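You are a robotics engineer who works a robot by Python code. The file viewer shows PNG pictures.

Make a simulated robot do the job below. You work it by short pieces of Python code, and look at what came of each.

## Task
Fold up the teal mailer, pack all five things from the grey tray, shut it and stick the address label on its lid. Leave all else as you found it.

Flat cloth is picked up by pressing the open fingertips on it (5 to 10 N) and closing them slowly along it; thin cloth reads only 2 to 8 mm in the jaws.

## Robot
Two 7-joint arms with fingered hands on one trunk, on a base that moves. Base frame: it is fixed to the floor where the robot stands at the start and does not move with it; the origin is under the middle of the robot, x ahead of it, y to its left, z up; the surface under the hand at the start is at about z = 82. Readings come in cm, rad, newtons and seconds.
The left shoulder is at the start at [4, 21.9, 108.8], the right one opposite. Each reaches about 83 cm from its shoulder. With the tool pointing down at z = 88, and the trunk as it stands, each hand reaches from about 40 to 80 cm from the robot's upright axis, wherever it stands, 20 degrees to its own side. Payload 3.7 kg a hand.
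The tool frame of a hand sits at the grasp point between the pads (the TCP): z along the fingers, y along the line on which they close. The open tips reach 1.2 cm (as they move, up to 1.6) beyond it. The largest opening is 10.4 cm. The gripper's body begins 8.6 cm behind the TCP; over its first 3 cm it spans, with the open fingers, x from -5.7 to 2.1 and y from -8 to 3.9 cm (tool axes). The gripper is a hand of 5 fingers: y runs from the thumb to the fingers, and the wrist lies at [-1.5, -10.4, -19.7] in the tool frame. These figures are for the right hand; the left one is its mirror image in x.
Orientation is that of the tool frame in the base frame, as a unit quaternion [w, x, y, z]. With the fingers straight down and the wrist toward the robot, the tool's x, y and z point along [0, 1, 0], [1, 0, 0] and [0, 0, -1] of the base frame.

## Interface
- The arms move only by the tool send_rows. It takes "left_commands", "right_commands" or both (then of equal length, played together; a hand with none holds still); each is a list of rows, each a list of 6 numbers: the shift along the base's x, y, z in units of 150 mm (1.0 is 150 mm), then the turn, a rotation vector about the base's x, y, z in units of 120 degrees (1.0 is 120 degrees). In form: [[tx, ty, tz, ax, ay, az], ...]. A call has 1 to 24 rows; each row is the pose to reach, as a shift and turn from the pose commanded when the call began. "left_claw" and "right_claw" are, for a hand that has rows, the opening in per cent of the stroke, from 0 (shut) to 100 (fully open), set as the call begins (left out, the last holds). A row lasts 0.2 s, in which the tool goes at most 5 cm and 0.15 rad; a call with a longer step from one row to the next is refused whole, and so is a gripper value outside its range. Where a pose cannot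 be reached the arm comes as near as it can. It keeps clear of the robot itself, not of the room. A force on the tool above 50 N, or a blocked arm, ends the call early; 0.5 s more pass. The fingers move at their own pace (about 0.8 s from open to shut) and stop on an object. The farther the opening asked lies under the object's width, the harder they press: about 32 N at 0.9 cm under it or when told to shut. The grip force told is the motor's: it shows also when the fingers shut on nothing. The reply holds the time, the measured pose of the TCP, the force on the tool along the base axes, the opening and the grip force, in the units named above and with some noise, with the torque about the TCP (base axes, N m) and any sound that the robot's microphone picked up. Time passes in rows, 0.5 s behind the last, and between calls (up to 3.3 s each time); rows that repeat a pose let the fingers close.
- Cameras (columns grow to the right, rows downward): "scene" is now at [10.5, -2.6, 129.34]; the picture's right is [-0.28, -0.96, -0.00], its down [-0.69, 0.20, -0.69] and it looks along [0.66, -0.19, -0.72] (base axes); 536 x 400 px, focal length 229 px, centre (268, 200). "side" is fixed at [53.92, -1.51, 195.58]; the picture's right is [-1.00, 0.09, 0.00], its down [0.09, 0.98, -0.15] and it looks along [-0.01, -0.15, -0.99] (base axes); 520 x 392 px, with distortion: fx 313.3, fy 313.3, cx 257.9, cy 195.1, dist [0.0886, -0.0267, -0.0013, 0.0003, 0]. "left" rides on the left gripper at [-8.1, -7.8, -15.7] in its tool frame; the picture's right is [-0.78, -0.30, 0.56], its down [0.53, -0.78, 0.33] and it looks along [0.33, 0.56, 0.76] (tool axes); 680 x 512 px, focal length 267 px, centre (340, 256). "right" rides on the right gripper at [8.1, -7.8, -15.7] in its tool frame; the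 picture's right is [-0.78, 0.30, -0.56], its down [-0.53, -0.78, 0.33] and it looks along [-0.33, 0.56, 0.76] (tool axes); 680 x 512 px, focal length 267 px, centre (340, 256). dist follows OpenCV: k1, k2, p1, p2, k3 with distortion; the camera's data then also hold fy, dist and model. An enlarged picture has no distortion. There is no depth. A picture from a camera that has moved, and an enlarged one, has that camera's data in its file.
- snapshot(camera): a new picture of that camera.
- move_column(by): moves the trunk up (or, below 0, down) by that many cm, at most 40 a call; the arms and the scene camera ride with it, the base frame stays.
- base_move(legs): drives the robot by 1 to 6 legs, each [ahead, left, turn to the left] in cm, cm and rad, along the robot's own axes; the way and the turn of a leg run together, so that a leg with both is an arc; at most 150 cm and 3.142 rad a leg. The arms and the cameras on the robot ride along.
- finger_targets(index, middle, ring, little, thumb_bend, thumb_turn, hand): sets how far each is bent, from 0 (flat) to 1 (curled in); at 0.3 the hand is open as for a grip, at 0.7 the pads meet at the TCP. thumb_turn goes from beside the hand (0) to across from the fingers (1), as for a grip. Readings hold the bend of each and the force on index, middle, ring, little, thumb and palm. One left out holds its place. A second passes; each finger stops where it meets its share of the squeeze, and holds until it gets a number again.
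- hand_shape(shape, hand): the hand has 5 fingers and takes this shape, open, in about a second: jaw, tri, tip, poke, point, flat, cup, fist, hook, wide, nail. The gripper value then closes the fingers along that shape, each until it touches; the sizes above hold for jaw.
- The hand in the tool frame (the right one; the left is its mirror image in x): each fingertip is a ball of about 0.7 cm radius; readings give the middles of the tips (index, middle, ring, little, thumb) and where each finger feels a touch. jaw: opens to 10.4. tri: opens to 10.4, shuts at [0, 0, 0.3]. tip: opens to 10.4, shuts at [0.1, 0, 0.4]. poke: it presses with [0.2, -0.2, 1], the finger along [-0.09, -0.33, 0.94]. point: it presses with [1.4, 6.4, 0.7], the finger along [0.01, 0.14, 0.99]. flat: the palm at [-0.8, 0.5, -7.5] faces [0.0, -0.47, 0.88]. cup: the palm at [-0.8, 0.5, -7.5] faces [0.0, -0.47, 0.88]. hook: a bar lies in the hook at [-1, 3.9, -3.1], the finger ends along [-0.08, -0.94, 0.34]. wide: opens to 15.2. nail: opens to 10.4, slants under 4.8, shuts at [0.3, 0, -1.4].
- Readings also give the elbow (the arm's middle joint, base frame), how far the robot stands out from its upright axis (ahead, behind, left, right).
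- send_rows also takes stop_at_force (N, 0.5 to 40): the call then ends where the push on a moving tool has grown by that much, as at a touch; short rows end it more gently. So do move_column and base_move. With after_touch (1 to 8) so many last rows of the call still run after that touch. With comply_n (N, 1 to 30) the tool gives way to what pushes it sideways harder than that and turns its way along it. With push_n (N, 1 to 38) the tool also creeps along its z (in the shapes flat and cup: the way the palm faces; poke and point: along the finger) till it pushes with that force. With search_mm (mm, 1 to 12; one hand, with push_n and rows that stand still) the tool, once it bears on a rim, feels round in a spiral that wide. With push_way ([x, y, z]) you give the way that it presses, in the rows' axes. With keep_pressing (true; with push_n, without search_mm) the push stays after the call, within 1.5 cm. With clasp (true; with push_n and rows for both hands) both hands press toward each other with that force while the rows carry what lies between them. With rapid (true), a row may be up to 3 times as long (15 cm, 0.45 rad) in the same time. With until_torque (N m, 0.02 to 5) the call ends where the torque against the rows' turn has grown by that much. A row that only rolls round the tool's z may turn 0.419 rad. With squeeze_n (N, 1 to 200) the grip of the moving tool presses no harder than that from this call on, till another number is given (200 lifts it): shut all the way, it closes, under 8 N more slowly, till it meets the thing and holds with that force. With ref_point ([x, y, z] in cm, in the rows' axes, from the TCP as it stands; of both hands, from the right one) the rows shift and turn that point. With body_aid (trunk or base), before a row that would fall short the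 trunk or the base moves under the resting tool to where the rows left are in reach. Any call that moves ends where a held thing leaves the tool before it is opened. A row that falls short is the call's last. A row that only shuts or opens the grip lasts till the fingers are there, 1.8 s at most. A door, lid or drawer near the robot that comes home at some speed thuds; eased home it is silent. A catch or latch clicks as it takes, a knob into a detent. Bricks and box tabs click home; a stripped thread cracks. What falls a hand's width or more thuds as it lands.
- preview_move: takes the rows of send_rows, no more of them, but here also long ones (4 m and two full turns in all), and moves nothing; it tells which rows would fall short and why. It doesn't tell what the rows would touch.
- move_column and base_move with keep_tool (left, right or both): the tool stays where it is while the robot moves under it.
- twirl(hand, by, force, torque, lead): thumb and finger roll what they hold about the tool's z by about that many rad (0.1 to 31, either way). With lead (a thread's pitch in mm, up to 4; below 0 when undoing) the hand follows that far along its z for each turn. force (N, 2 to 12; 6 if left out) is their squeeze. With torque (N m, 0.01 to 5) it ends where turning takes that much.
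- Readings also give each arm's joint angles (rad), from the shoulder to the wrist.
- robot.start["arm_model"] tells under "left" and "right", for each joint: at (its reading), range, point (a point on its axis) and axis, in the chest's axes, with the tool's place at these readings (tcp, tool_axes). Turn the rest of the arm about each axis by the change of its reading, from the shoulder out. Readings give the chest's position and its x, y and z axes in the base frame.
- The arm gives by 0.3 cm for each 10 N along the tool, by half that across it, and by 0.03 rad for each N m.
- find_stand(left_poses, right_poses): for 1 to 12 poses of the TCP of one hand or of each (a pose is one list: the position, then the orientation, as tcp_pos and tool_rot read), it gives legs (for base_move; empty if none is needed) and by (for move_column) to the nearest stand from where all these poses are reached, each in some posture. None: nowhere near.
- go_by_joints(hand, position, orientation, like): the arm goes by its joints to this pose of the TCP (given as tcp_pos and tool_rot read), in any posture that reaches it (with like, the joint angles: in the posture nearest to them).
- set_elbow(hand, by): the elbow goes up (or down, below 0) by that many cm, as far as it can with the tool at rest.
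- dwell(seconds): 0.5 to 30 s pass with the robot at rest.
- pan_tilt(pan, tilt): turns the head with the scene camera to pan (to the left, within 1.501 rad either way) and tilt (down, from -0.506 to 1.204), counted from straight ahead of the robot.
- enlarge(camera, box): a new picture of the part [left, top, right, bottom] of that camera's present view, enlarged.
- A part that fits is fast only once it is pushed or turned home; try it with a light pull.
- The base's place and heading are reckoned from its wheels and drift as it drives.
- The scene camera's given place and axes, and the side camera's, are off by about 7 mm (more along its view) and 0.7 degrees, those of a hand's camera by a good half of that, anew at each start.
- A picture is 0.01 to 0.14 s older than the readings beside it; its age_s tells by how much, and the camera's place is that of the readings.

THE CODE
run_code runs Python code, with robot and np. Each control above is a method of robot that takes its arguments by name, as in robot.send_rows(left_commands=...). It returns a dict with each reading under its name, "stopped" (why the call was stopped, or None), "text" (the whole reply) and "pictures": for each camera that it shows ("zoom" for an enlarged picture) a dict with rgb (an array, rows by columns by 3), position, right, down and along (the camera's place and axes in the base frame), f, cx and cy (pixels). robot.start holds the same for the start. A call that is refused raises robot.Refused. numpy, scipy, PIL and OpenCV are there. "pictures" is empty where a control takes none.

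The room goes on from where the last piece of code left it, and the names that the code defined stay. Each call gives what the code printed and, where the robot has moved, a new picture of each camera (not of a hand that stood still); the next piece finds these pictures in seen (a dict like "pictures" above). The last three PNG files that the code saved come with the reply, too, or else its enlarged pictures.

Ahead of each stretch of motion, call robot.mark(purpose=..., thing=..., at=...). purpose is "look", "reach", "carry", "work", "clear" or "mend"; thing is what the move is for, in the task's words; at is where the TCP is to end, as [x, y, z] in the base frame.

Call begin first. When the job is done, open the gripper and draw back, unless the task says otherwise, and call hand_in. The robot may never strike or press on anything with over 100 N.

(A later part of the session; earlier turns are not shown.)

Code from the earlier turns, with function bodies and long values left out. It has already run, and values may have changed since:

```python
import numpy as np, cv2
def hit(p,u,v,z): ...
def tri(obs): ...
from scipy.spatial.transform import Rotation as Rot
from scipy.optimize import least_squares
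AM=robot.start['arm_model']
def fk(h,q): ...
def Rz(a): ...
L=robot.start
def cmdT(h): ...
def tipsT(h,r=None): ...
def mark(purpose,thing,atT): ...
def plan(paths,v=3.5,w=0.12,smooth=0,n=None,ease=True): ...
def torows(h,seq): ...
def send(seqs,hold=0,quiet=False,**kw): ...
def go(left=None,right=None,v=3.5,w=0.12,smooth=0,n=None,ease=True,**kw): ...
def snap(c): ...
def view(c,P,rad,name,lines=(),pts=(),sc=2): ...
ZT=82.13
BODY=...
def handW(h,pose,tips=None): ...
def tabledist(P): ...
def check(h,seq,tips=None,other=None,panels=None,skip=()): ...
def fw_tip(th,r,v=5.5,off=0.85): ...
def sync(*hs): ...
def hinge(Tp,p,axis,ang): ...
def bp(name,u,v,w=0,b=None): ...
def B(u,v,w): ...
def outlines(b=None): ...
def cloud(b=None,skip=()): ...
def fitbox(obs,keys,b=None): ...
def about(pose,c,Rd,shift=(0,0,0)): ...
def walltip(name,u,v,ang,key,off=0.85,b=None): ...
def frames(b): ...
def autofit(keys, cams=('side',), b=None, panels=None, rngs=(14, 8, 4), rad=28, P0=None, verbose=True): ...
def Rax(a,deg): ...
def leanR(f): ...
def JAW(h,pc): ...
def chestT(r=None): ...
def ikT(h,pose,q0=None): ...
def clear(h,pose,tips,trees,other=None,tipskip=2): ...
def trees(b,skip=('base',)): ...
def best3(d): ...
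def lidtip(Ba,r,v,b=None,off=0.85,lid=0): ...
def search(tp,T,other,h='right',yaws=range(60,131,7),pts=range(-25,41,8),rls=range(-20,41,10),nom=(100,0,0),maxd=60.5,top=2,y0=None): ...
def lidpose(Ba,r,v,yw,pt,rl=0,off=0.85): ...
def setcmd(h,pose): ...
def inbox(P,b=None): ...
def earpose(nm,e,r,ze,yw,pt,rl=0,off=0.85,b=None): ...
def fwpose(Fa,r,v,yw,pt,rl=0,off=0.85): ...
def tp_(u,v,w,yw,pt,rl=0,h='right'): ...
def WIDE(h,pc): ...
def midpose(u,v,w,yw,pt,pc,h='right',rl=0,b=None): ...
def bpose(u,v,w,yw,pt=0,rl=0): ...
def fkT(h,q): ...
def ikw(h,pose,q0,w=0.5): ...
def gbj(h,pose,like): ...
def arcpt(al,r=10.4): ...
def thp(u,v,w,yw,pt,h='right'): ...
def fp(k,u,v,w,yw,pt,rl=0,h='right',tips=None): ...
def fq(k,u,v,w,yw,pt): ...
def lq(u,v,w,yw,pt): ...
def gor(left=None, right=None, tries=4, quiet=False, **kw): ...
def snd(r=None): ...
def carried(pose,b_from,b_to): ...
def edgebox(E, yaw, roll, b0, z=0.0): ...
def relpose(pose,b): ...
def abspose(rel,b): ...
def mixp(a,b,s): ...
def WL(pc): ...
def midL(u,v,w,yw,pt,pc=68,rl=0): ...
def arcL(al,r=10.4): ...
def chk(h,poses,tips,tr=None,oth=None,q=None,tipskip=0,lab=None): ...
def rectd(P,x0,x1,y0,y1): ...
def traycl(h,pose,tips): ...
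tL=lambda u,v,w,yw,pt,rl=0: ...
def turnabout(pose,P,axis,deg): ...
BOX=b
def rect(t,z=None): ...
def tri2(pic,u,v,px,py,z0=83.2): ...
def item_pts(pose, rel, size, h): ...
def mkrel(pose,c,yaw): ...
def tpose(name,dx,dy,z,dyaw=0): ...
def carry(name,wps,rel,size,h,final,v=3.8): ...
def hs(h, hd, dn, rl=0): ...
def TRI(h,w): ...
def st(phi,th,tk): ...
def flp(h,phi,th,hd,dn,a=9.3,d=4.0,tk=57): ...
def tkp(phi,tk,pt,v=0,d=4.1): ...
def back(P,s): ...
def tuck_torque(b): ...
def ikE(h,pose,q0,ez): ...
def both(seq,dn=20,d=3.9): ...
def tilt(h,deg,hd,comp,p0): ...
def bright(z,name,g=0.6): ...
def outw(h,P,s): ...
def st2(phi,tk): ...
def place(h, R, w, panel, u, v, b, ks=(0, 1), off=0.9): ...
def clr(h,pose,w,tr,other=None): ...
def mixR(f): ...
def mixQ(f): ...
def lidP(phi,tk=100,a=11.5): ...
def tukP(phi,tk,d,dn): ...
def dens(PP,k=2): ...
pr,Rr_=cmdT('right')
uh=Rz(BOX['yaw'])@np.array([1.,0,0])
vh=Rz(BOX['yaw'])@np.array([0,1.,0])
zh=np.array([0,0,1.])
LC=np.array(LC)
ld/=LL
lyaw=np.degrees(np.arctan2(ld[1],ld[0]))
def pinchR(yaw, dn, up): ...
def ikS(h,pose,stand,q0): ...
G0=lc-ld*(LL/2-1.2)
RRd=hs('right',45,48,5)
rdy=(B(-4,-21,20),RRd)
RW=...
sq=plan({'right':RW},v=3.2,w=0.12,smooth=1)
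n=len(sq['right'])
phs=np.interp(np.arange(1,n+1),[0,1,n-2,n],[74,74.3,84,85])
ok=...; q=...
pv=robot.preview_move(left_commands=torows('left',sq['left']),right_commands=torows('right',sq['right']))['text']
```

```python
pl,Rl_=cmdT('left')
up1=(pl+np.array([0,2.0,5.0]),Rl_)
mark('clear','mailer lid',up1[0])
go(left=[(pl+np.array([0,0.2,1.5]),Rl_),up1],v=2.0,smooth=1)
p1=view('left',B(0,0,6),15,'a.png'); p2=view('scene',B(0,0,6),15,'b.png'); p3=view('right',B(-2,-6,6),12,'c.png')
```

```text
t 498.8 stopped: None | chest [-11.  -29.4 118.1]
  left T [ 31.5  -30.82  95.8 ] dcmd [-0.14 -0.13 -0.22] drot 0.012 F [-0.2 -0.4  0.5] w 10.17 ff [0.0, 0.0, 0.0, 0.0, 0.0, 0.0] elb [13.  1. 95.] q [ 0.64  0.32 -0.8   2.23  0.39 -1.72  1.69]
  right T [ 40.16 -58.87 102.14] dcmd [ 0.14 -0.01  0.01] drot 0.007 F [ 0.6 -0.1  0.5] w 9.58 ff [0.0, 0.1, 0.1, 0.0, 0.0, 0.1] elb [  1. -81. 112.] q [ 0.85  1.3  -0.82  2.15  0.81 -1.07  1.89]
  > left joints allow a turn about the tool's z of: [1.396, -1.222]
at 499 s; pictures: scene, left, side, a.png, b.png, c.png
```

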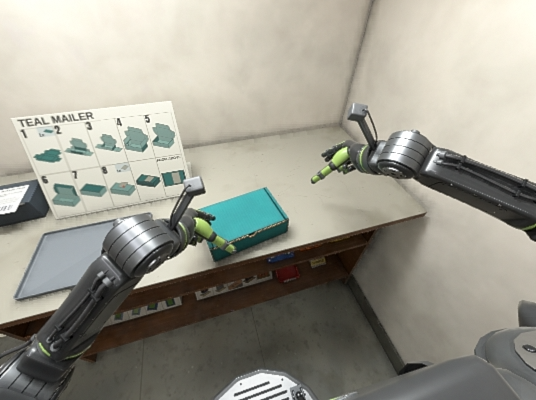

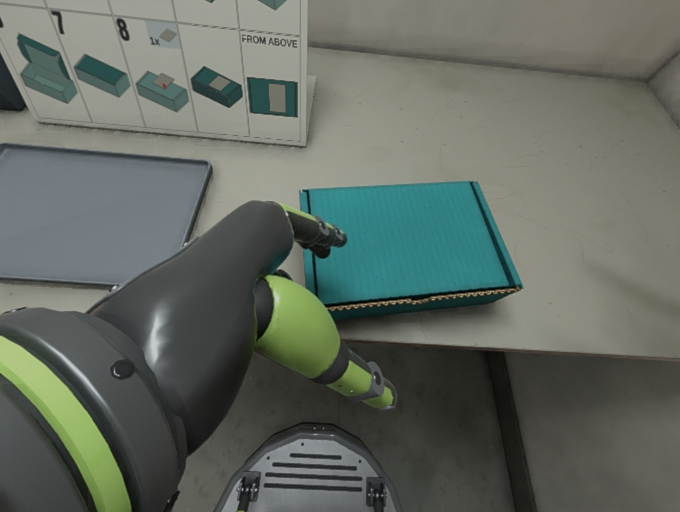

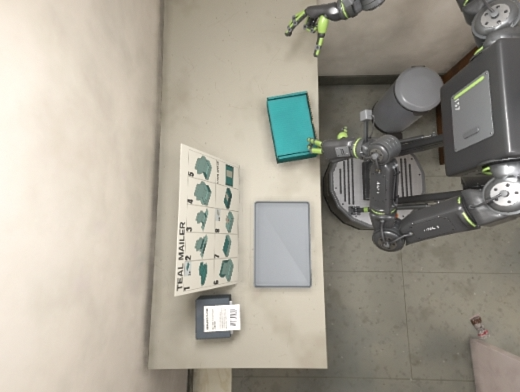

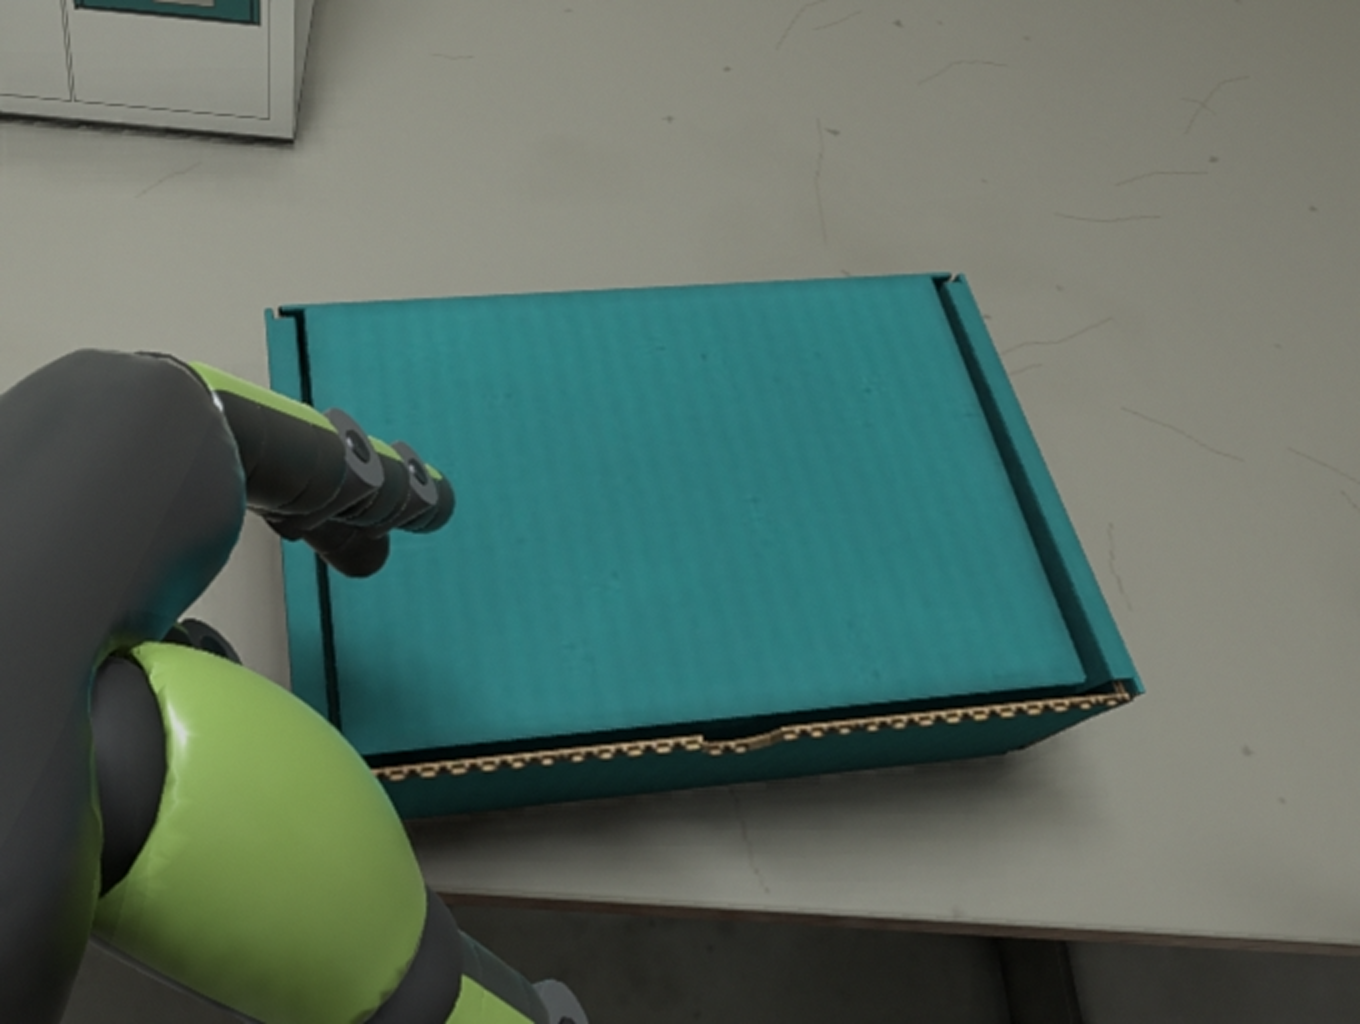

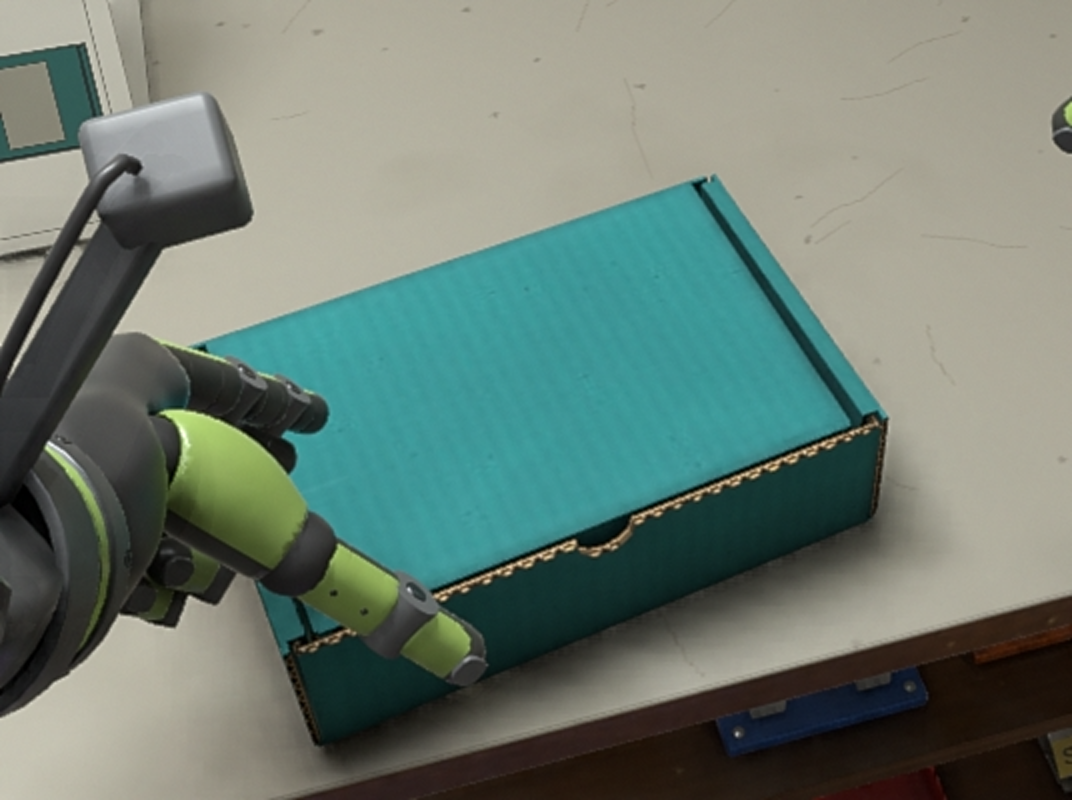

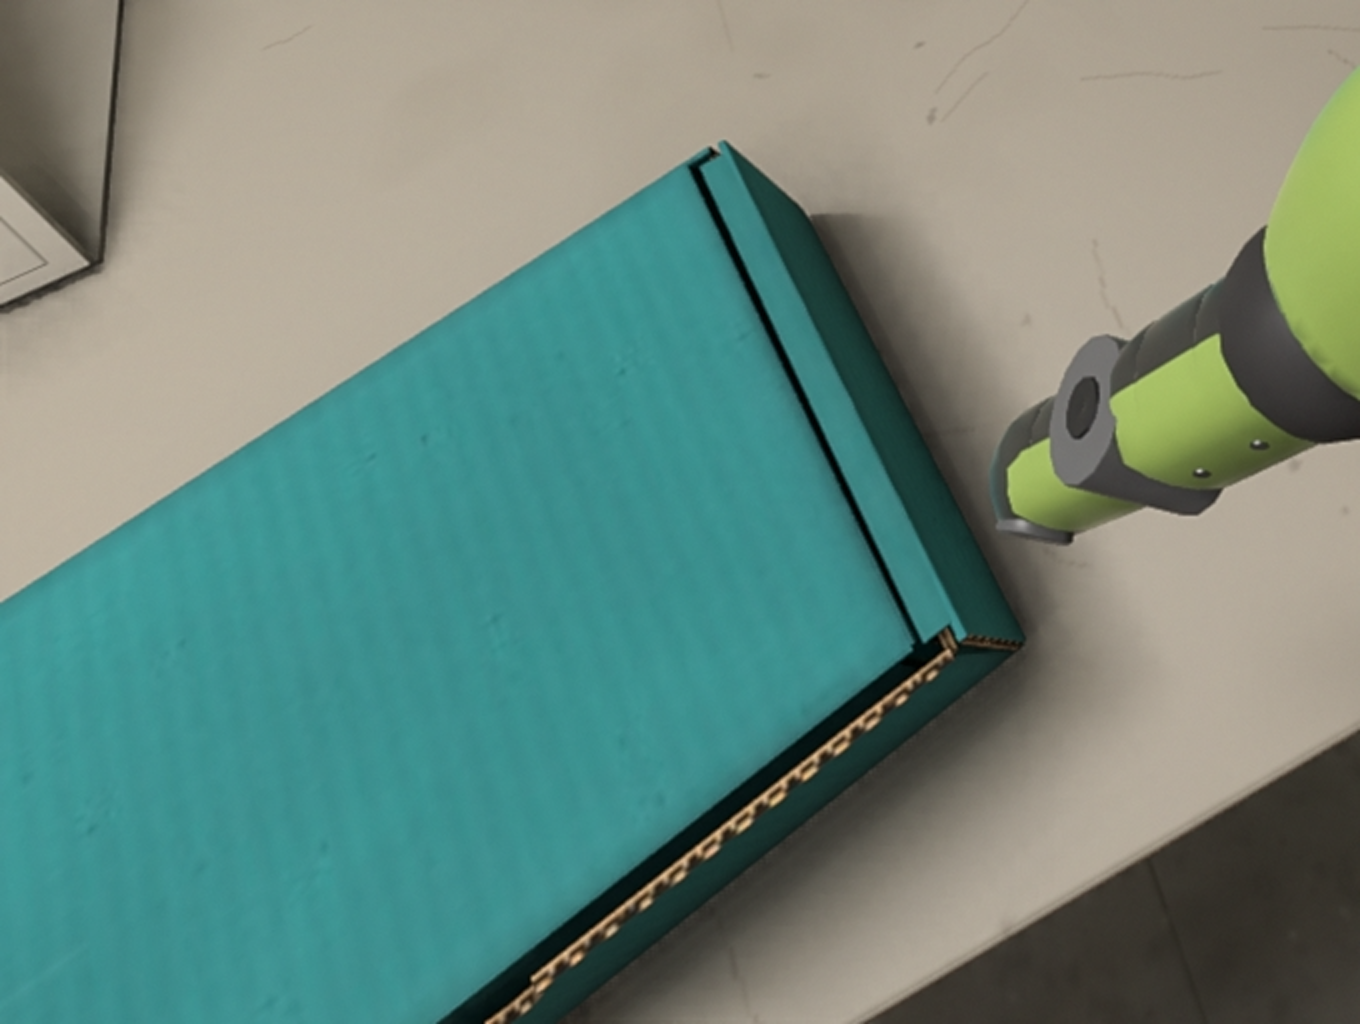

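```python
for nm,a,b_,c_ in [('lid front right',(1085,682),(851,424),(913,647)),('lid back right',(933,281),(693,184),(688,167)),('rim front right',(1145,690),(887,417),(961,640)),('rim back right',(962,275),(715,176),(723,141)),('bottom front right',(1030,746),(875,516),(1024,643))]:
    P,res=tri([(p1,*a),(p2,*b_),(p3,*c_)]); print(nm,P.round(2),inbox(P).round(2),res)
P,res=tri([(p1,280,308),(p2,203,345)]); print(P,inbox(P),res)
for z in (6.3,6.5): print([inbox(hit(p1,*q,ZT+z)).round(2) for q in [(304,310),(933,281),(1085,682),(265,310)]], inbox(hit(p2,286,655,ZT+z)).round(2))
```

```text
lid front right [ 37.08 -48.64  88.07] [ -5.65 -10.5    5.85] [0.13, 0.09, 0.1]
lid back right [ 50.79 -46.33  88.53] [ 8.23 -9.9   6.31] [0.12, 0.09, 0.14]
rim front right [ 36.67 -49.85  88.64] [ -6.21 -11.65   6.42] [0.1, 0.11, 0.09]
rim back right [ 51.15 -47.4   88.45] [  8.46 -11.01   6.23] [0.1, 0.13, 0.13]
bottom front right [ 36.67 -49.95  82.75] [ -6.22 -11.75   0.53] [0.3, 0.36, 0.15]
[ 46.56994983 -25.58877466  89.31327336] [ 6.61649673 11.20555677  7.09327336] [0.31, 0.31]
[array([ 7.39, 10.8 ,  6.21]), array([  8.2 , -10.02,   6.21]), array([ -5.87, -10.29,   6.21]), array([ 7.41, 12.  ,  6.21])] [-7.35 11.25  6.21]
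[array([ 7.23, 10.79,  6.41]), array([ 8.03, -9.87,  6.41]), array([ -5.93, -10.13,   6.41]), array([ 7.25, 11.99,  6.41])] [-7.48 11.25  6.41]
at 499 s; pictures: none, as the robot has not moved
```

```python
BOX.update(X=42.0,Y=-37.3,yaw=9.6); SH=st2(91.7,90)
uh=Rz(BOX['yaw'])@np.array([1.,0,0]); vh=Rz(BOX['yaw'])@np.array([0,1.,0])
view('side',B(0,0,6),15,'a.png',lines=outlines(SH))
pl,Rl_=cmdT('left')
PSI=0
RG=pinchR(lyaw+PSI,3,True)
print('turn',np.degrees(Rot.from_matrix(RG@Rl_.T).magnitude()))
pre=(G0-RG[:,2]*7+zh*10,RG)
W=[(np.array([36,-12,101.]),mixp((pl,Rl_),pre,0.35)[1]),(np.array([44,12,101.]),mixp((pl,Rl_),pre,0.75)[1]),pre]
sq=plan({'left':W},v=4.2,w=0.135,smooth=1); print(len(sq['left']))
q=None
for i,p in enumerate(sq['left']):
    q,e,pts,mg=ikT('left',p,q); Pw,r_,nm=handW('left',p)
    print(i,p[0].round(1),'e%.2f mg%.2f'%(e,mg),q.round(1),pts[3].round(0),'minz %.1f maxX %.1f'%((Pw[:,2]-r_).min(),(Pw[:,0]+r_).max()))
print(robot.preview_move(left_commands=torows('left',sq['left']))['text'][:400])
```

```text
turn 140.6561249697225
20
0 [ 32.  -29.2  96.4] e0.00 mg0.27 [ 1.   0.6 -1.2  2.2  0.6 -1.5  2.1] [ 17.   9. 104.] minz 93.7 maxX 38.3
1 [ 32.7 -26.3  97.2] e0.00 mg0.23 [ 0.9  0.7 -1.1  2.3  0.6 -1.5  2.2] [ 14.  11. 103.] minz 94.1 maxX 38.8
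2 [ 33.3 -23.5  97.9] e0.00 mg0.19 [ 0.8  0.7 -0.9  2.3  0.6 -1.4  2.2] [ 12.  12. 101.] minz 94.6 maxX 39.2
3 [ 34.  -20.7  98.7] e0.00 mg0.17 [ 0.6  0.7 -0.7  2.3  0.6 -1.4  2.2] [  9.  13. 100.] minz 95.0 maxX 39.7
4 [ 34.6 -17.9  99.4] e0.01 mg0.16 [ 0.5  0.7 -0.5  2.4  0.6 -1.4  2.2] [ 6. 13. 98.] minz 95.4 maxX 40.0
5 [ 35.3 -15.1 100.2] e0.01 mg0.15 [ 0.4  0.7 -0.4  2.4  0.6 -1.4  2.2] [ 4. 13. 97.] minz 95.9 maxX 40.4
6 [ 35.9 -12.3 100.9] e0.01 mg0.16 [ 0.3  0.7 -0.2  2.4  0.7 -1.4  2.2] [ 3. 13. 96.] minz 96.3 maxX 40.7
7 [ 36.9  -9.2 101. ] e0.00 mg0.19 [ 0.2  0.7 -0.1  2.3  0.7 -1.4  2.2] [ 1. 12. 94.] minz 96.0 maxX 41.3
8 [ 38.  -6. 101.] e0.00 mg0.24 [ 0.2  0.6  0.   2.3  0.7 -1.4  2.2] [ 0. 11. 93.] minz 95.7 maxX 42.0
9 [ 39.1  -2.8 101. ] e0.00 mg0.29 [ 0.2  0.6  0.1  2.2  0.7 -1.4  2.2] [-0. 10. 93.] minz 95.5 maxX 42.7
10 [ 40.1   0.3 101. ] e0.00 mg0.34 [ 0.2  0.5  0.2  2.2  0.7 -1.4  2.2] [-0.  9. 92.] minz 95.2 maxX 43.3
11 [ 41.2   3.5 101. ] e0.00 mg0.40 [ 0.2  0.5  0.3  2.1  0.7 -1.4  2.2] [ 0.  8. 91.] minz 95.0 maxX 44.0
12 [ 42.2   6.6 101. ] e0.00 mg0.47 [ 0.2  0.5  0.4  2.   0.7 -1.5  2.3] [ 1.  7. 91.] minz 94.7 maxX 44.7
13 [ 43.3   9.8 101. ] e0.00 mg0.52 [ 0.3  0.4  0.4  2.   0.7 -1.5  2.3] [ 3.  6. 91.] minz 94.6 maxX 45.4
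14 [ 44.6  13.  100.9] e0.00 mg0.49 [ 0.4  0.4  0.5  1.9  0.6 -1.5  2.3] [ 5.  5. 92.] minz 94.3 maxX 46.4
15 [ 46.7  16.2 100.6] e0.00 mg0.47 [ 0.5  0.3  0.6  1.7  0.5 -1.5  2.3] [ 9.  3. 93.] minz 94.0 maxX 48.2
16 [ 48.8  19.4 100.4] e0.00 mg0.46 [ 0.6  0.2  0.7  1.6  0.4 -1.5  2.2] [13.  1. 95.] minz 93.7 maxX 50.0
17 [ 50.9  22.6 100.1] e0.00 mg0.48 [ 0.9  0.1  0.9  1.4  0.1 -1.5  2.1] [18. -2. 99.] minz 93.4 maxX 52.0
18 [52.9 25.8 99.8] e0.00 mg0.46 [ 1.3  0.1  1.5  1.3 -0.5 -1.3  1.8] [ 24.  -4. 111.] minz 93.2 maxX 54.2
19 [53.9 27.2 99.7] e0.00 mg0.50 [ 1.4  0.1  1.6  1.2 -0.6 -1.3  1.8] [ 24.  -2. 113.] minz 93.1 maxX 55.1
every row is in reach
left fingertips at the last pose, as now bent (base frame): [[56.0, 23.1, 93.9], [56.0, 21.3, 93.8], [50.3, 20.0, 100.6], [49.7, 18.8, 100.7], [56.4, 22.3, 105.4]]
at 499 s; pictures: scene, side, a.png
```

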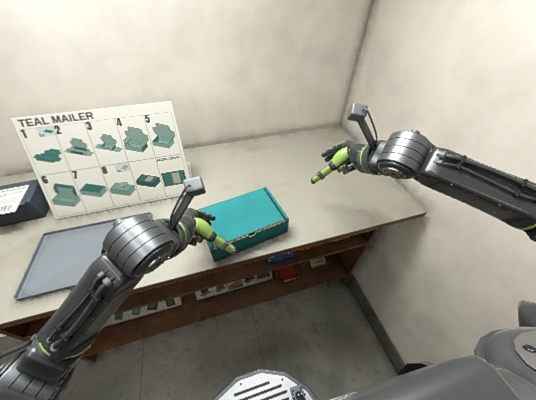

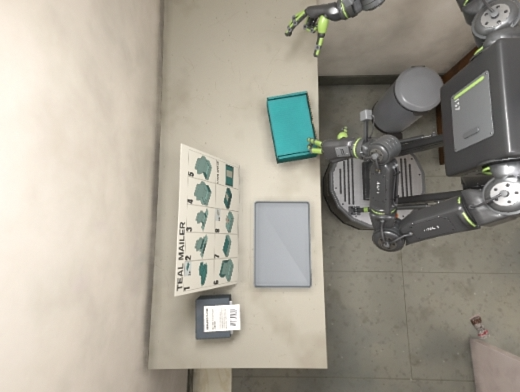

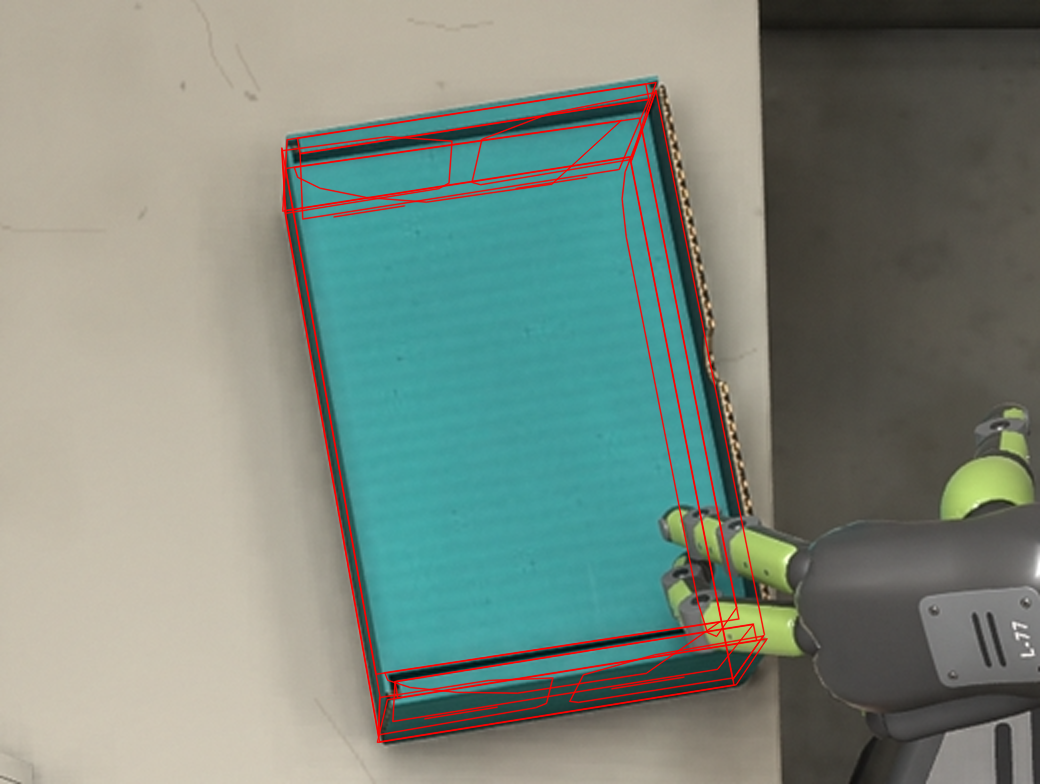

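```python
lo,hi=np.array(AM['left']['range']).T
def fam(h,pose,stand,q3s=np.arange(-2.4,2.41,0.3)):
    c,A=chestT(); c=c+np.array(stand,float); p=A.T@(pose[0]-c); R=A.T@pose[1]; out=[]
    for q3 in q3s:
        best=None
        for q0 in ([0.8,0.3,1.2,0.5,-1.0,1.0],[0.8,0.3,1.2,-1.5,1.0,0.]):
            def f(x):
                q=np.r_[x[:2],q3,x[2:]]; pp,RR,pts,_=fk(h,q); return np.r_[pp-p,30*Rot.from_matrix(RR@R.T).as_rotvec()]
            r=least_squares(f,q0,bounds=([-2,-1.4,0.03,-9,-9,-9],[3.1,2.6,2.9,9,9,9]),max_nfev=60)
            if best is None or r.cost<best.cost: best=r
            if r.cost<1e-3: break
        if best.cost>1e-2: continue
        q=np.r_[best.x[:2],q3,best.x[2:]]; wr=lambda a:(a+np.pi)%(2*np.pi)-np.pi
        q[4:]=wr(q[4:])
        if q[5]>0: q[4:]=wr(np.array([q[4]+np.pi,-q[5],q[6]+np.pi]))
        q2=q.copy(); q2[4:]=wr(np.array([q[4]+np.pi,-q[5],q[6]+np.pi]))
        el=fk(h,q)[2][3]@A.T+c
        out.append((q,q2,el)); print('  ',q.round(2),'mg %.2f |'%np.minimum(q-lo,hi-q).min(),q2[4:].round(2),'mg %.2f'%np.minimum(q2-lo,hi-q2).min(),el.round(0))
    return out
for lab,pose in (('pick',(G0,pinchR(lyaw,3,True))),('place',(B(-4.6,-2,8.8),pinchR(BOX['yaw'],14,True))),('place -15',(B(-4.6,-2,8.8),pinchR(BOX['yaw']-15,14,True))),('A pick',(G0,pinchR(lyaw,28,False))),('A place',(B(-4.6,-2,8.8),pinchR(BOX['yaw'],14,False)))):
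    print(lab); fam('left',pose,(0,0,-10))
```

```text
pick
   [ 1.7   0.82 -2.4   0.66  2.76 -0.42  2.49] mg 0.11 | [-0.38  0.42 -0.65] mg 0.17 [ 16.  15. 110.]
   [ 1.61  0.87 -2.1   0.66  2.38 -0.47  2.65] mg 0.36 | [-0.76  0.47 -0.5 ] mg 0.47 [ 15.  16. 108.]
   [ 1.5   0.9  -1.8   0.66  2.08 -0.53  2.75] mg 0.26 | [-1.06  0.53 -0.4 ] mg 0.62 [ 14.  16. 106.]
   [ 1.39  0.9  -1.5   0.66  1.82 -0.6   2.8 ] mg 0.20 | [-1.32  0.6  -0.34] mg 0.62 [ 14.  16. 105.]
   [ 1.29  0.89 -1.2   0.66  1.59 -0.67  2.81] mg 0.19 | [-1.55  0.67 -0.33] mg 0.62 [ 14.  16. 103.]
   [ 1.19  0.85 -0.9   0.66  1.38 -0.75  2.8 ] mg 0.20 | [-1.76  0.75 -0.34] mg 0.62 [ 14.  15. 101.]
   [ 1.11  0.8  -0.6   0.66  1.16 -0.83  2.77] mg 0.23 | [-1.98  0.83 -0.37] mg 0.62 [15. 14. 99.]
   [ 1.06  0.72 -0.3   0.66  0.94 -0.91  2.71] mg 0.29 | [-2.2   0.91 -0.43] mg 0.62 [15. 13. 98.]
   [ 1.04  0.63 -0.    0.66  0.7  -0.99  2.63] mg 0.38 | [-2.44  0.99 -0.52] mg 0.42 [16. 11. 97.]
   [ 1.06  0.53  0.3   0.66  0.45 -1.04  2.52] mg 0.48 | [-2.69  1.04 -0.62] mg 0.17 [18.  9. 96.]
   [ 1.11  0.43  0.6   0.66  0.19 -1.08  2.4 ] mg 0.61 | [-2.95  1.08 -0.75] mg -0.09 [19.  7. 97.]
   [ 1.19  0.35  0.9   0.66 -0.07 -1.09  2.26] mg 0.62 | [ 3.07  1.09 -0.88] mg -0.21 [21.  5. 98.]
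   [ 1.28  0.3   1.2   0.66 -0.34 -1.06  2.14] mg 0.62 | [ 2.8   1.06 -1.01] mg 0.06 [ 22.   4. 100.]
   [ 1.39  0.28  1.5   0.66 -0.61 -1.01  2.02] mg 0.62 | [ 2.53  1.01 -1.13] mg 0.33 [ 23.   3. 103.]
   [ 1.51  0.29  1.8   0.66 -0.88 -0.93  1.91] mg 0.62 | [ 2.26  0.93 -1.23] mg 0.60 [ 23.   3. 106.]
   [ 1.61  0.33  2.1   0.66 -1.16 -0.83  1.83] mg 0.47 | [ 1.99  0.83 -1.31] mg 0.47 [ 23.   4. 108.]
   [ 1.7   0.39  2.4   0.66 -1.45 -0.72  1.79] mg 0.17 | [ 1.69  0.72 -1.35] mg 0.17 [ 22.   6. 110.]
place
   [ 2.4  -0.58 -2.4   1.53  1.89 -0.78 -1.13] mg -0.18 | [-1.25  0.78  2.01] mg -0.18 [ 11. -26. 126.]
   [ 2.06 -0.33 -2.1   1.53  1.44 -1.2  -1.08] mg 0.07 | [-1.7   1.2   2.06] mg 0.07 [ 19. -19. 121.]
   [ 1.74 -0.2  -1.8   1.53  1.1  -1.55 -1.19] mg 0.20 | [-2.04  1.55  1.95] mg 0.20 [ 23. -16. 113.]
   [ 1.42 -0.17 -1.5   1.53  0.74 -1.83 -1.39] mg 0.18 | [-2.4   1.83  1.75] mg 0.18 [ 23. -15. 104.]
   [ 1.09 -0.25 -1.2   1.53  0.29 -2.   -1.72] mg 0.01 | [-2.85  2.    1.42] mg 0.01 [ 20. -17.  95.]
   [ 0.76 -0.43 -0.9   1.53 -0.28 -2.   -2.15] mg -0.03 | [2.86 2.   1.  ] mg -0.03 [ 13. -22.  89.]
   [ 0.4  -0.75 -0.6   1.53 -0.87 -1.74 -2.56] mg -0.35 | [2.27 1.74 0.58] mg -0.35 [  3. -30.  88.]
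place -15
   [ 2.43 -0.48 -2.4   1.71  1.62 -0.6  -1.11] mg -0.07 | [-1.53  0.6   2.04] mg -0.07 [ 12. -23. 128.]
   [ 2.08 -0.2  -2.1   1.71  1.28 -1.07 -1.18] mg 0.20 | [-1.86  1.07  1.96] mg 0.20 [ 20. -16. 122.]
   [ 1.74 -0.07 -1.8   1.71  1.02 -1.42 -1.34] mg 0.33 | [-2.12  1.42  1.8 ] mg 0.33 [ 24. -12. 113.]
   [ 1.41 -0.04 -1.5   1.71  0.74 -1.7  -1.57] mg 0.31 | [-2.4   1.7   1.57] mg 0.31 [ 24. -11. 103.]
   [ 1.08 -0.12 -1.2   1.71  0.37 -1.89 -1.89] mg 0.12 | [-2.77  1.89  1.25] mg 0.09 [ 21. -13.  94.]
   [ 0.74 -0.31 -0.9   1.71 -0.12 -1.94 -2.33] mg 0.06 | [3.02 1.94 0.81] mg -0.16 [ 14. -19.  87.]
   [ 0.36 -0.68 -0.6   1.71 -0.7  -1.73 -2.84] mg -0.28 | [2.44 1.73 0.3 ] mg -0.28 [  3. -28.  86.]
A pick
   [ 1.36  0.77 -2.4   0.41 -1.35 -0.79 -2.54] mg 0.17 | [1.79 0.79 0.6 ] mg 0.17 [ 16.  14. 102.]
   [ 1.3   0.81 -2.1   0.41 -1.61 -0.73 -2.55] mg 0.38 | [1.53 0.73 0.59] mg 0.38 [ 15.  14. 101.]
   [ 1.23  0.82 -1.8   0.41 -1.87 -0.68 -2.54] mg 0.38 | [1.27 0.68 0.6 ] mg 0.38 [ 15.  14. 100.]
   [ 1.16  0.83 -1.5   0.41 -2.14 -0.63 -2.5 ] mg 0.38 | [1.   0.63 0.64] mg 0.38 [14. 14. 99.]
   [ 1.09  0.82 -1.2   0.41 -2.44 -0.59 -2.44] mg 0.38 | [0.7  0.59 0.7 ] mg 0.38 [14. 14. 98.]
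   [ 1.02  0.79 -0.9   0.41 -2.77 -0.56 -2.35] mg 0.10 | [0.37 0.56 0.79] mg 0.38 [14. 14. 97.]
   [ 0.97  0.75 -0.6   0.41 -3.12 -0.55 -2.24] mg -0.26 | [0.02 0.55 0.9 ] mg 0.38 [14. 13. 96.]
   [ 0.94  0.7  -0.3   0.41  2.79 -0.56 -2.13] mg 0.07 | [-0.35  0.56  1.01] mg 0.38 [14. 13. 95.]
   [ 0.93  0.64 -0.    0.41  2.41 -0.59 -2.03] mg 0.38 | [-0.73  0.59  1.11] mg 0.38 [15. 12. 95.]
   [ 0.94  0.58  0.3   0.41  2.05 -0.64 -1.96] mg 0.38 | [-1.09  0.64  1.18] mg 0.38 [15. 10. 94.]
   [ 0.97  0.53  0.6   0.41  1.71 -0.71 -1.93] mg 0.38 | [-1.43  0.71  1.21] mg 0.38 [16.  9. 94.]
   [ 1.02  0.48  0.9   0.41  1.39 -0.78 -1.93] mg 0.38 | [-1.75  0.78  1.21] mg 0.38 [17.  8. 95.]
   [ 1.09  0.45  1.2   0.41  1.08 -0.85 -1.96] mg 0.38 | [-2.06  0.85  1.18] mg 0.38 [18.  8. 96.]
   [ 1.16  0.43  1.5   0.41  0.79 -0.9  -2.02] mg 0.38 | [-2.35  0.9   1.12] mg 0.38 [19.  8. 97.]
   [ 1.23  0.44  1.8   0.41  0.5  -0.95 -2.09] mg 0.38 | [-2.64  0.95  1.05] mg 0.22 [19.  8. 98.]
   [ 1.3   0.46  2.1   0.41  0.22 -0.97 -2.17] mg 0.38 | [-2.92  0.97  0.97] mg -0.06 [ 19.   8. 100.]
   [ 1.36  0.5   2.4   0.41 -0.06 -0.98 -2.26] mg 0.17 | [3.08 0.98 0.89] mg -0.22 [ 19.   9. 101.]
A place
   [ 1.58 -0.45 -2.4   1.49  0.18 -2.2   2.32] mg -0.19 | [-2.96  2.2  -0.82] mg -0.19 [ 21. -23. 107.]
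   [ 1.31 -0.24 -2.1   1.49 -0.44 -2.15  1.89] mg -0.14 | [ 2.7   2.15 -1.26] mg -0.14 [ 22. -17.  99.]
   [ 1.02 -0.13 -1.8   1.49 -0.9  -1.95  1.6 ] mg 0.06 | [ 2.24  1.95 -1.54] mg 0.06 [ 19. -14.  92.]
   [ 0.74 -0.11 -1.5   1.49 -1.25 -1.68  1.45] mg 0.29 | [ 1.89  1.68 -1.69] mg 0.29 [ 14. -13.  85.]
   [ 0.45 -0.17 -1.2   1.49 -1.57 -1.37  1.4 ] mg 0.23 | [ 1.57  1.37 -1.74] mg 0.23 [  7. -15.  81.]
   [ 0.17 -0.33 -0.9   1.49 -1.94 -1.03  1.47] mg 0.07 | [ 1.2   1.03 -1.67] mg 0.07 [ -1. -19.  79.]
   [-0.1  -0.59 -0.6   1.49 -2.54 -0.73  1.78] mg -0.19 | [ 0.6   0.73 -1.36] mg -0.19 [ -8. -26.  82.]
   [-0.34 -0.95 -0.3   1.49  2.79 -0.67  2.44] mg -0.55 | [-0.35  0.67 -0.7 ] mg -0.55 [-11. -33.  91.]
   [-0.46 -1.29 -0.    1.49  2.12 -0.91  2.85] mg -0.89 | [-1.02  0.91 -0.29] mg -0.89 [ -9. -38.  99.]
at 499 s; pictures: none, as the robot has not moved
```

```python
DZ=10
def fkT(h,q,stand=(0,0,0)):
    c,A=chestT(); c=c+np.array(stand,float); pp,RR,pts,_=fk(h,q); return (A@pp+c,A@RR),pts@A.T+c
q0=np.array(L['left_joint angles'])
qt,e,pts,mg=ikT('left',pre,np.array([1.3,0.9,-1.5,0.9,-1.5,0.6,-0.2])); print(qt.round(2),e,mg,pts[3].round(0))
JP=[]
for s in np.linspace(0,1,13)[1:]:
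    q=q0+(qt-q0)*s; P,pts=fkT('left',q); JP.append(P); Pw,r_,nm=handW('left',P)
    print('%.2f'%s,P[0].round(1),'z',P[1][:,2].round(2),'y',P[1][:,1].round(2),q.round(1),'minz %.1f maxX %.1f'%((Pw[:,2]-r_).min(),(Pw[:,0]+r_).max()))
upz=lambda P:(P[0]+zh*DZ,P[1])
PLC=(B(-4.6,-2,8.8),pinchR(BOX['yaw'],14,True))
tail=[upz((G0,RG)),upz((G0-RG[:,2]*14+zh*4,RG)),upz((np.array([43,5,95.]),pinchR(5,8,True))),upz((np.array([40,-20,95.]),pinchR(7,12,True))),upz((PLC[0]+zh*4,PLC[1])),upz(PLC),upz((PLC[0]-uh*6-zh*0.5,PLC[1]))]
print(robot.preview_move(left_commands=torows('left',JP+tail))['text'][:600])
print(robot.preview_move(left_commands=torows('left',W+tail))['text'][:600])
```

```text
[ 1.22  1.2  -1.29  1.17 -1.68  0.6   0.01] 0.00034811162187993287 1.1305961586443118 [  6.  21. 114.]
0.08 [ 37.8 -28.   96.8] z [ 0.25 -0.52 -0.82] y [0.94 0.32 0.09] [ 0.7  0.4 -0.8  2.1  0.2 -1.5  1.5] minz 95.4 maxX 44.1
0.17 [ 43.6 -24.6  98.5] z [ 0.45 -0.37 -0.81] y [0.89 0.25 0.38] [ 0.7  0.5 -0.9  2.1  0.  -1.3  1.4] minz 95.4 maxX 49.6
0.25 [ 48.4 -20.9 100.8] z [ 0.63 -0.2  -0.75] y [0.77 0.1  0.63] [ 0.8  0.5 -0.9  2.  -0.1 -1.1  1.3] minz 96.2 maxX 53.9
0.33 [ 52.1 -17.2 103.3] z [ 0.78 -0.03 -0.62] y [ 0.61 -0.14  0.78] [ 0.8  0.6 -1.   1.9 -0.3 -0.9  1.1] minz 97.9 maxX 56.9
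0.42 [ 54.9 -13.7 105.7] z [ 0.89  0.13 -0.45] y [ 0.46 -0.42  0.78] [ 0.9  0.7 -1.   1.8 -0.5 -0.7  1. ] minz 100.2 maxX 58.7
0.50 [ 56.8 -10.3 107.3] z [ 0.94  0.23 -0.24] y [ 0.33 -0.7   0.64] [ 0.9  0.8 -1.   1.7 -0.6 -0.6  0.8] minz 97.4 maxX 59.9
0.58 [ 58.2  -6.8 108. ] z [ 0.96  0.26 -0.04] y [ 0.26 -0.9   0.35] [ 1.   0.8 -1.1  1.6 -0.8 -0.4  0.7] minz 95.5 maxX 60.8
0.67 [ 59.2  -2.7 107.6] z [0.97 0.23 0.12] y [ 0.24 -0.97 -0.02] [ 1.   0.9 -1.1  1.5 -1.  -0.2  0.6] minz 95.0 maxX 61.6
0.75 [ 59.6   2.6 106.1] z [0.97 0.16 0.21] y [ 0.23 -0.89 -0.4 ] [ 1.1  1.  -1.2  1.4 -1.2  0.   0.4] minz 96.2 maxX 62.0
0.83 [ 59.2   9.3 104. ] z [0.98 0.07 0.21] y [ 0.2  -0.66 -0.73] [ 1.1  1.1 -1.2  1.3 -1.3  0.2  0.3] minz 98.4 maxX 61.4
0.92 [ 57.5  17.6 101.7] z [0.99 0.03 0.11] y [ 0.11 -0.34 -0.93] [ 1.2  1.1 -1.2  1.3 -1.5  0.4  0.2] minz 95.4 maxX 59.3
1.00 [53.9 27.2 99.7] z [ 1.    0.05 -0.05] y [-0.05 -0.   -1.  ] [ 1.2  1.2 -1.3  1.2 -1.7  0.6  0. ] minz 93.1 maxX 55.1
left hand would fall short: row 14, 15, 16, 17, 18, 19 (row 14: joint 3, 7 at its end (1 is at the shoulder); short by 6.3 cm and 0.0 rad; another posture of the arm reaches the last pose; with body_aid the robot looks for a place from which the rows are in reach)
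left fingertips at the last pose, as now bent (base frame): [[26.8, -43.0, 94.7], [27.0, -44.8, 94.6], [22.8, -46.6, 102.3], [22.3, -47.9, 102.6], [29.4, -43.6, 105.9]]
left hand would fall short: row 7, 8, 9, 10 (row 7: the arm would meet the robot's body; short by 12.9 cm and 0.052 rad; another posture of the arm reaches the last pose; with body_aid the robot looks for a place from which the rows are in reach)
left fingertips at the last pose, as now bent (base frame): [[26.8, -43.0, 94.7], [27.0, -44.8, 94.6], [22.8, -46.6, 102.3], [22.3, -47.9, 102.6], [29.4, -43.6, 105.9]]
at 499 s; pictures: scene, side
```

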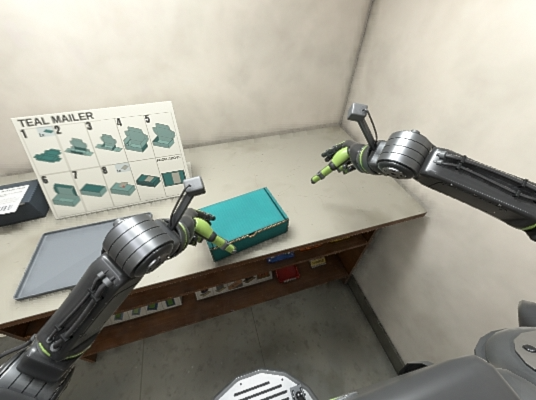

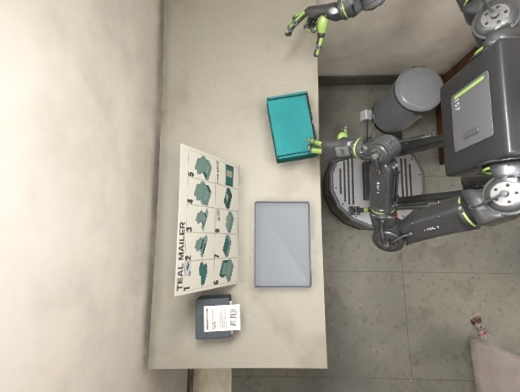

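```python
for dn in (24,28):
    RA=pinchR(lyaw,dn,False)
    Pw,r_,nm=handW('left',(G0,RA),TRI('left',3.0))
    print(dn,{k:round(float((Pw[nm==k,2]-r_[nm==k]).min()-ZT),1) for k in set(nm)})
    i=np.argmin(Pw[:,2]-r_); print(Pw[i].round(1),r_[i])
print(np.array(BODY))
RA=pinchR(lyaw,27,False)
print('turn',np.degrees(Rot.from_matrix(RA@Rl_.T).magnitude()))
for DZ in (10,14):
    preA=(G0-ld*7+zh*DZ,RA)
    WA=[(np.array([37,-12,101.]),mixp((pl,Rl_),preA,0.35)[1]),(np.array([45,12,102.]),mixp((pl,Rl_),preA,0.75)[1]),preA]
    PA=(B(-4.6,-2,8.8),pinchR(BOX['yaw'],14,False))
    tail=[upz((G0,RA)),upz((G0-ld*4+zh*6,RA)),upz((G0-ld*14+zh*9,pinchR(lyaw,20,False))),upz((np.array([43,5,99.]),pinchR(5,20,False))),upz((np.array([40,-20,98.]),pinchR(7,20,False))),upz((PA[0]+zh*4,pinchR(BOX['yaw'],17,False))),upz(PA),upz((PA[0]-uh*6-zh*0.5,PA[1]))]
    print(DZ,robot.preview_move(left_commands=torows('left',WA+tail))['text'][:400])
```

```text
24 {np.str_('little'): 6.9, np.str_('ring'): 7.1, np.str_('index'): 8.4, np.str_('thumb'): 3.7, np.str_('middle'): 8.4, np.str_('body'): 0.2}
[38.6 27.9 87.9] 5.5
28 {np.str_('little'): 7.3, np.str_('ring'): 7.4, np.str_('index'): 8.3, np.str_('thumb'): 3.9, np.str_('middle'): 8.3, np.str_('body'): 1.8}
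[38.5 27.9 89.4] 5.5
[[  1.    2.6  -8.    1.4]
 [ -1.    2.8  -8.2   1.4]
 [ -2.9   2.4  -8.2   1.4]
 [ -4.5   1.6  -8.6   1.3]
 [  0.    0.  -10.    2.3]
 [ -3.3   0.  -10.    2.3]
 [ -1.5  -3.  -12.    3.5]
 [ -1.5  -6.  -14.3   4. ]
 [ -1.5 -10.4 -19.7   5.5]
 [  8.4  -8.4 -16.5   2.4]
 [  4.5  -7.8 -16.    1.2]]
turn 78.47288462601689
10 every row is in reach
left fingertips at the last pose, as now bent (base frame): [[29.6, -44.5, 105.8], [29.6, -42.7, 105.8], [22.1, -41.7, 101.0], [21.4, -40.6, 101.0], [26.6, -43.9, 94.6]]
14 every row is in reach
left fingertips at the last pose, as now bent (base frame): [[29.6, -44.5, 109.8], [29.6, -42.7, 109.8], [22.1, -41.7, 105.0], [21.4, -40.6, 105.0], [26.6, -43.9, 98.6]]
at 499 s; pictures: scene, side
```

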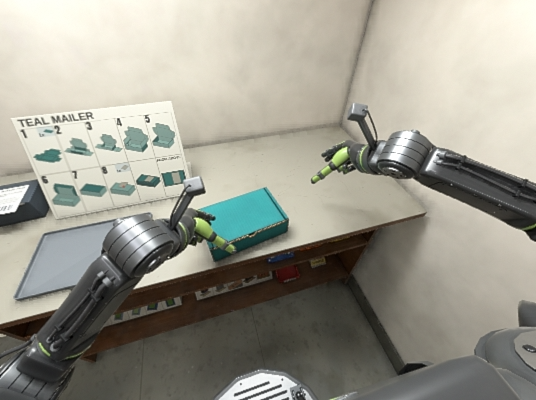

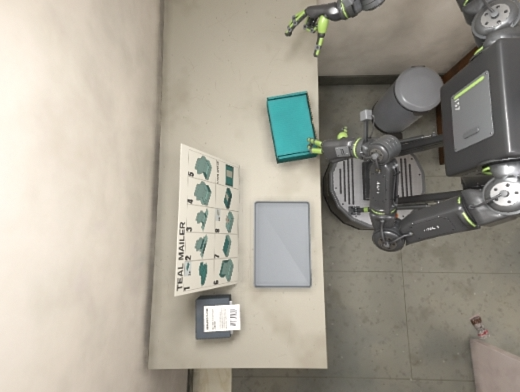

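```python
DZ=12; RA=pinchR(lyaw,30,False)
EDGE=(LC[1]+LC[2])/2
GA=(EDGE+ld*1.4-RA[:,2]*0.34,RA)
preA=(GA[0]-ld*6+zh*(DZ+1.5),RA)
WA=[(np.array([37,-14,100.]),mixp((pl,Rl_),preA,0.3)[1]),(np.array([46,10,102.5]),mixp((pl,Rl_),preA,0.72)[1]),preA]
sq=plan({'left':WA},v=4.4,w=0.13,smooth=1); print(len(sq['left']))
q=None; ok=True
for i,p in enumerate(sq['left']):
    q,e,pts,mg=ikT('left',p,q); Pw,r_,nm=handW('left',p); ok&=(Pw[:,2]-r_).min()>90 and (Pw[:,0]+r_).max()<60
    if i%3==0 or i==len(sq['left'])-1: print(i,p[0].round(1),'e%.2f mg%.2f'%(e,mg),q.round(1),pts[3].round(0),'minz %.1f maxX %.1f'%((Pw[:,2]-r_).min(),(Pw[:,0]+r_).max()))
pv=robot.preview_move(left_commands=torows('left',sq['left']+[upz(GA)]))['text']; print(pv[:200],ok)
if ok and pv.startswith('every row'):
    mark('reach','address label',GA[0])
    send(sq,left_claw=32)
```

```text
16
0 [ 32.3 -28.5  96.5] e0.00 mg0.27 [ 1.1  0.6 -1.3  2.2  0.6 -1.4  2.1] [ 18.   9. 107.] minz 94.2 maxX 38.7
3 [ 36.1 -16.8  99.3] e0.00 mg0.19 [ 1.1  0.9 -1.2  2.3  0.5 -1.3  1.9] [ 12.  17. 110.] minz 97.6 maxX 42.4
6 [ 40.3  -5.1 100.9] e0.00 mg0.26 [ 0.7  1.2 -0.8  2.3  0.4 -1.1  1.5] [  3.  21. 108.] minz 97.8 maxX 46.3
9 [ 44.8   6.7 102.2] e0.00 mg0.49 [ 0.2  1.1 -0.2  2.   0.3 -0.7  1.1] [ -2.  21. 105.] minz 97.7 maxX 50.1
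12 [ 50.1  18.1 102.7] e0.00 mg0.91 [ 0.3  1.1 -0.2  1.6  0.3 -0.2  0.9] [ -1.  20. 104.] minz 97.3 maxX 54.8
15 [ 54.8  27.3 103. ] e0.00 mg1.03 [ 0.6  1.1 -0.5  1.1  0.3  0.2  0.8] [  4.  20. 106.] minz 97.1 maxX 58.7
every row is in reach
left fingertips at the last pose, as now bent (base frame): [[66.0, 21.0, 106.2], [66.1, 22.8, 106.2], [57.7, 24.7, 103.6], [57.2, 25.9, 103.8], [60.1, 22.0, 96.3]] True
t 503.1 stopped: None | chest [-11.  -29.2 118.2]
  left T [ 54.64  27.25 102.63] dcmd [-0.12 -0.01 -0.39] drot 0.010 F [-1.4  0.6  0.5] w 3.44 ff [0.0, 0.0, 0.0, 0.1, 0.1, 0.1] elb [  4.  19. 104.] q [ 0.54  1.   -0.32  1.09 -0.06  0.2   1.09]
  right T [ 40.04 -58.63 102.3 ] dcmd [0.02 0.23 0.17] drot 0.006 F [ 0.6 -0.   1.6] w 9.58 ff [0.0, 0.1, 0.1, 0.0, 0.0, 0.1] elb [  1. -81. 113.] q [ 0.85  1.3  -0.82  2.15  0.81 -1.06  1.89]
  > left joints allow a turn about the tool's z of: [1.047, -3.316]
at 503 s; pictures: scene, left, side
```

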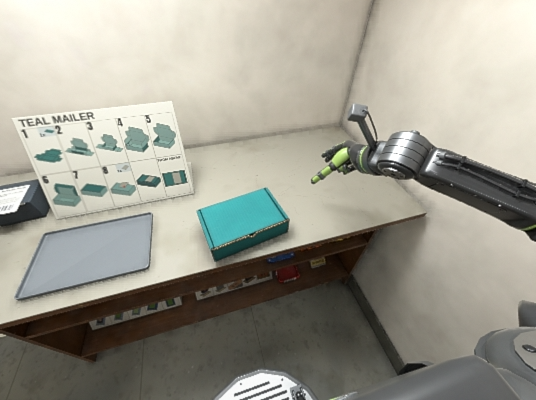

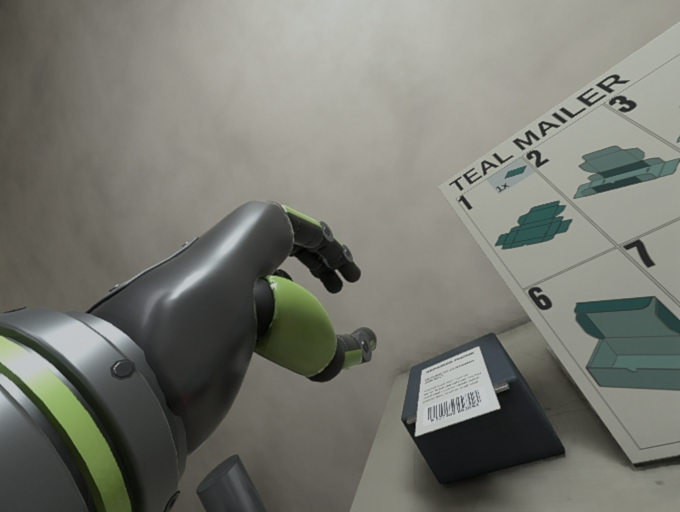

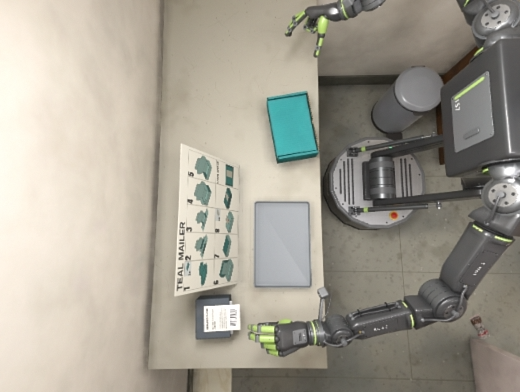

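```python
h1=view('left',EDGE+ld*3,8,'a.png'); s1=view('side',EDGE-ld*2,14,'b.png',pts=list(tipsT('left')[[0,1,4]]))
s2=view('side',B(0,0,6),15,'c.png')
```

```text
at 503 s; pictures: a.png, b.png, c.png
```

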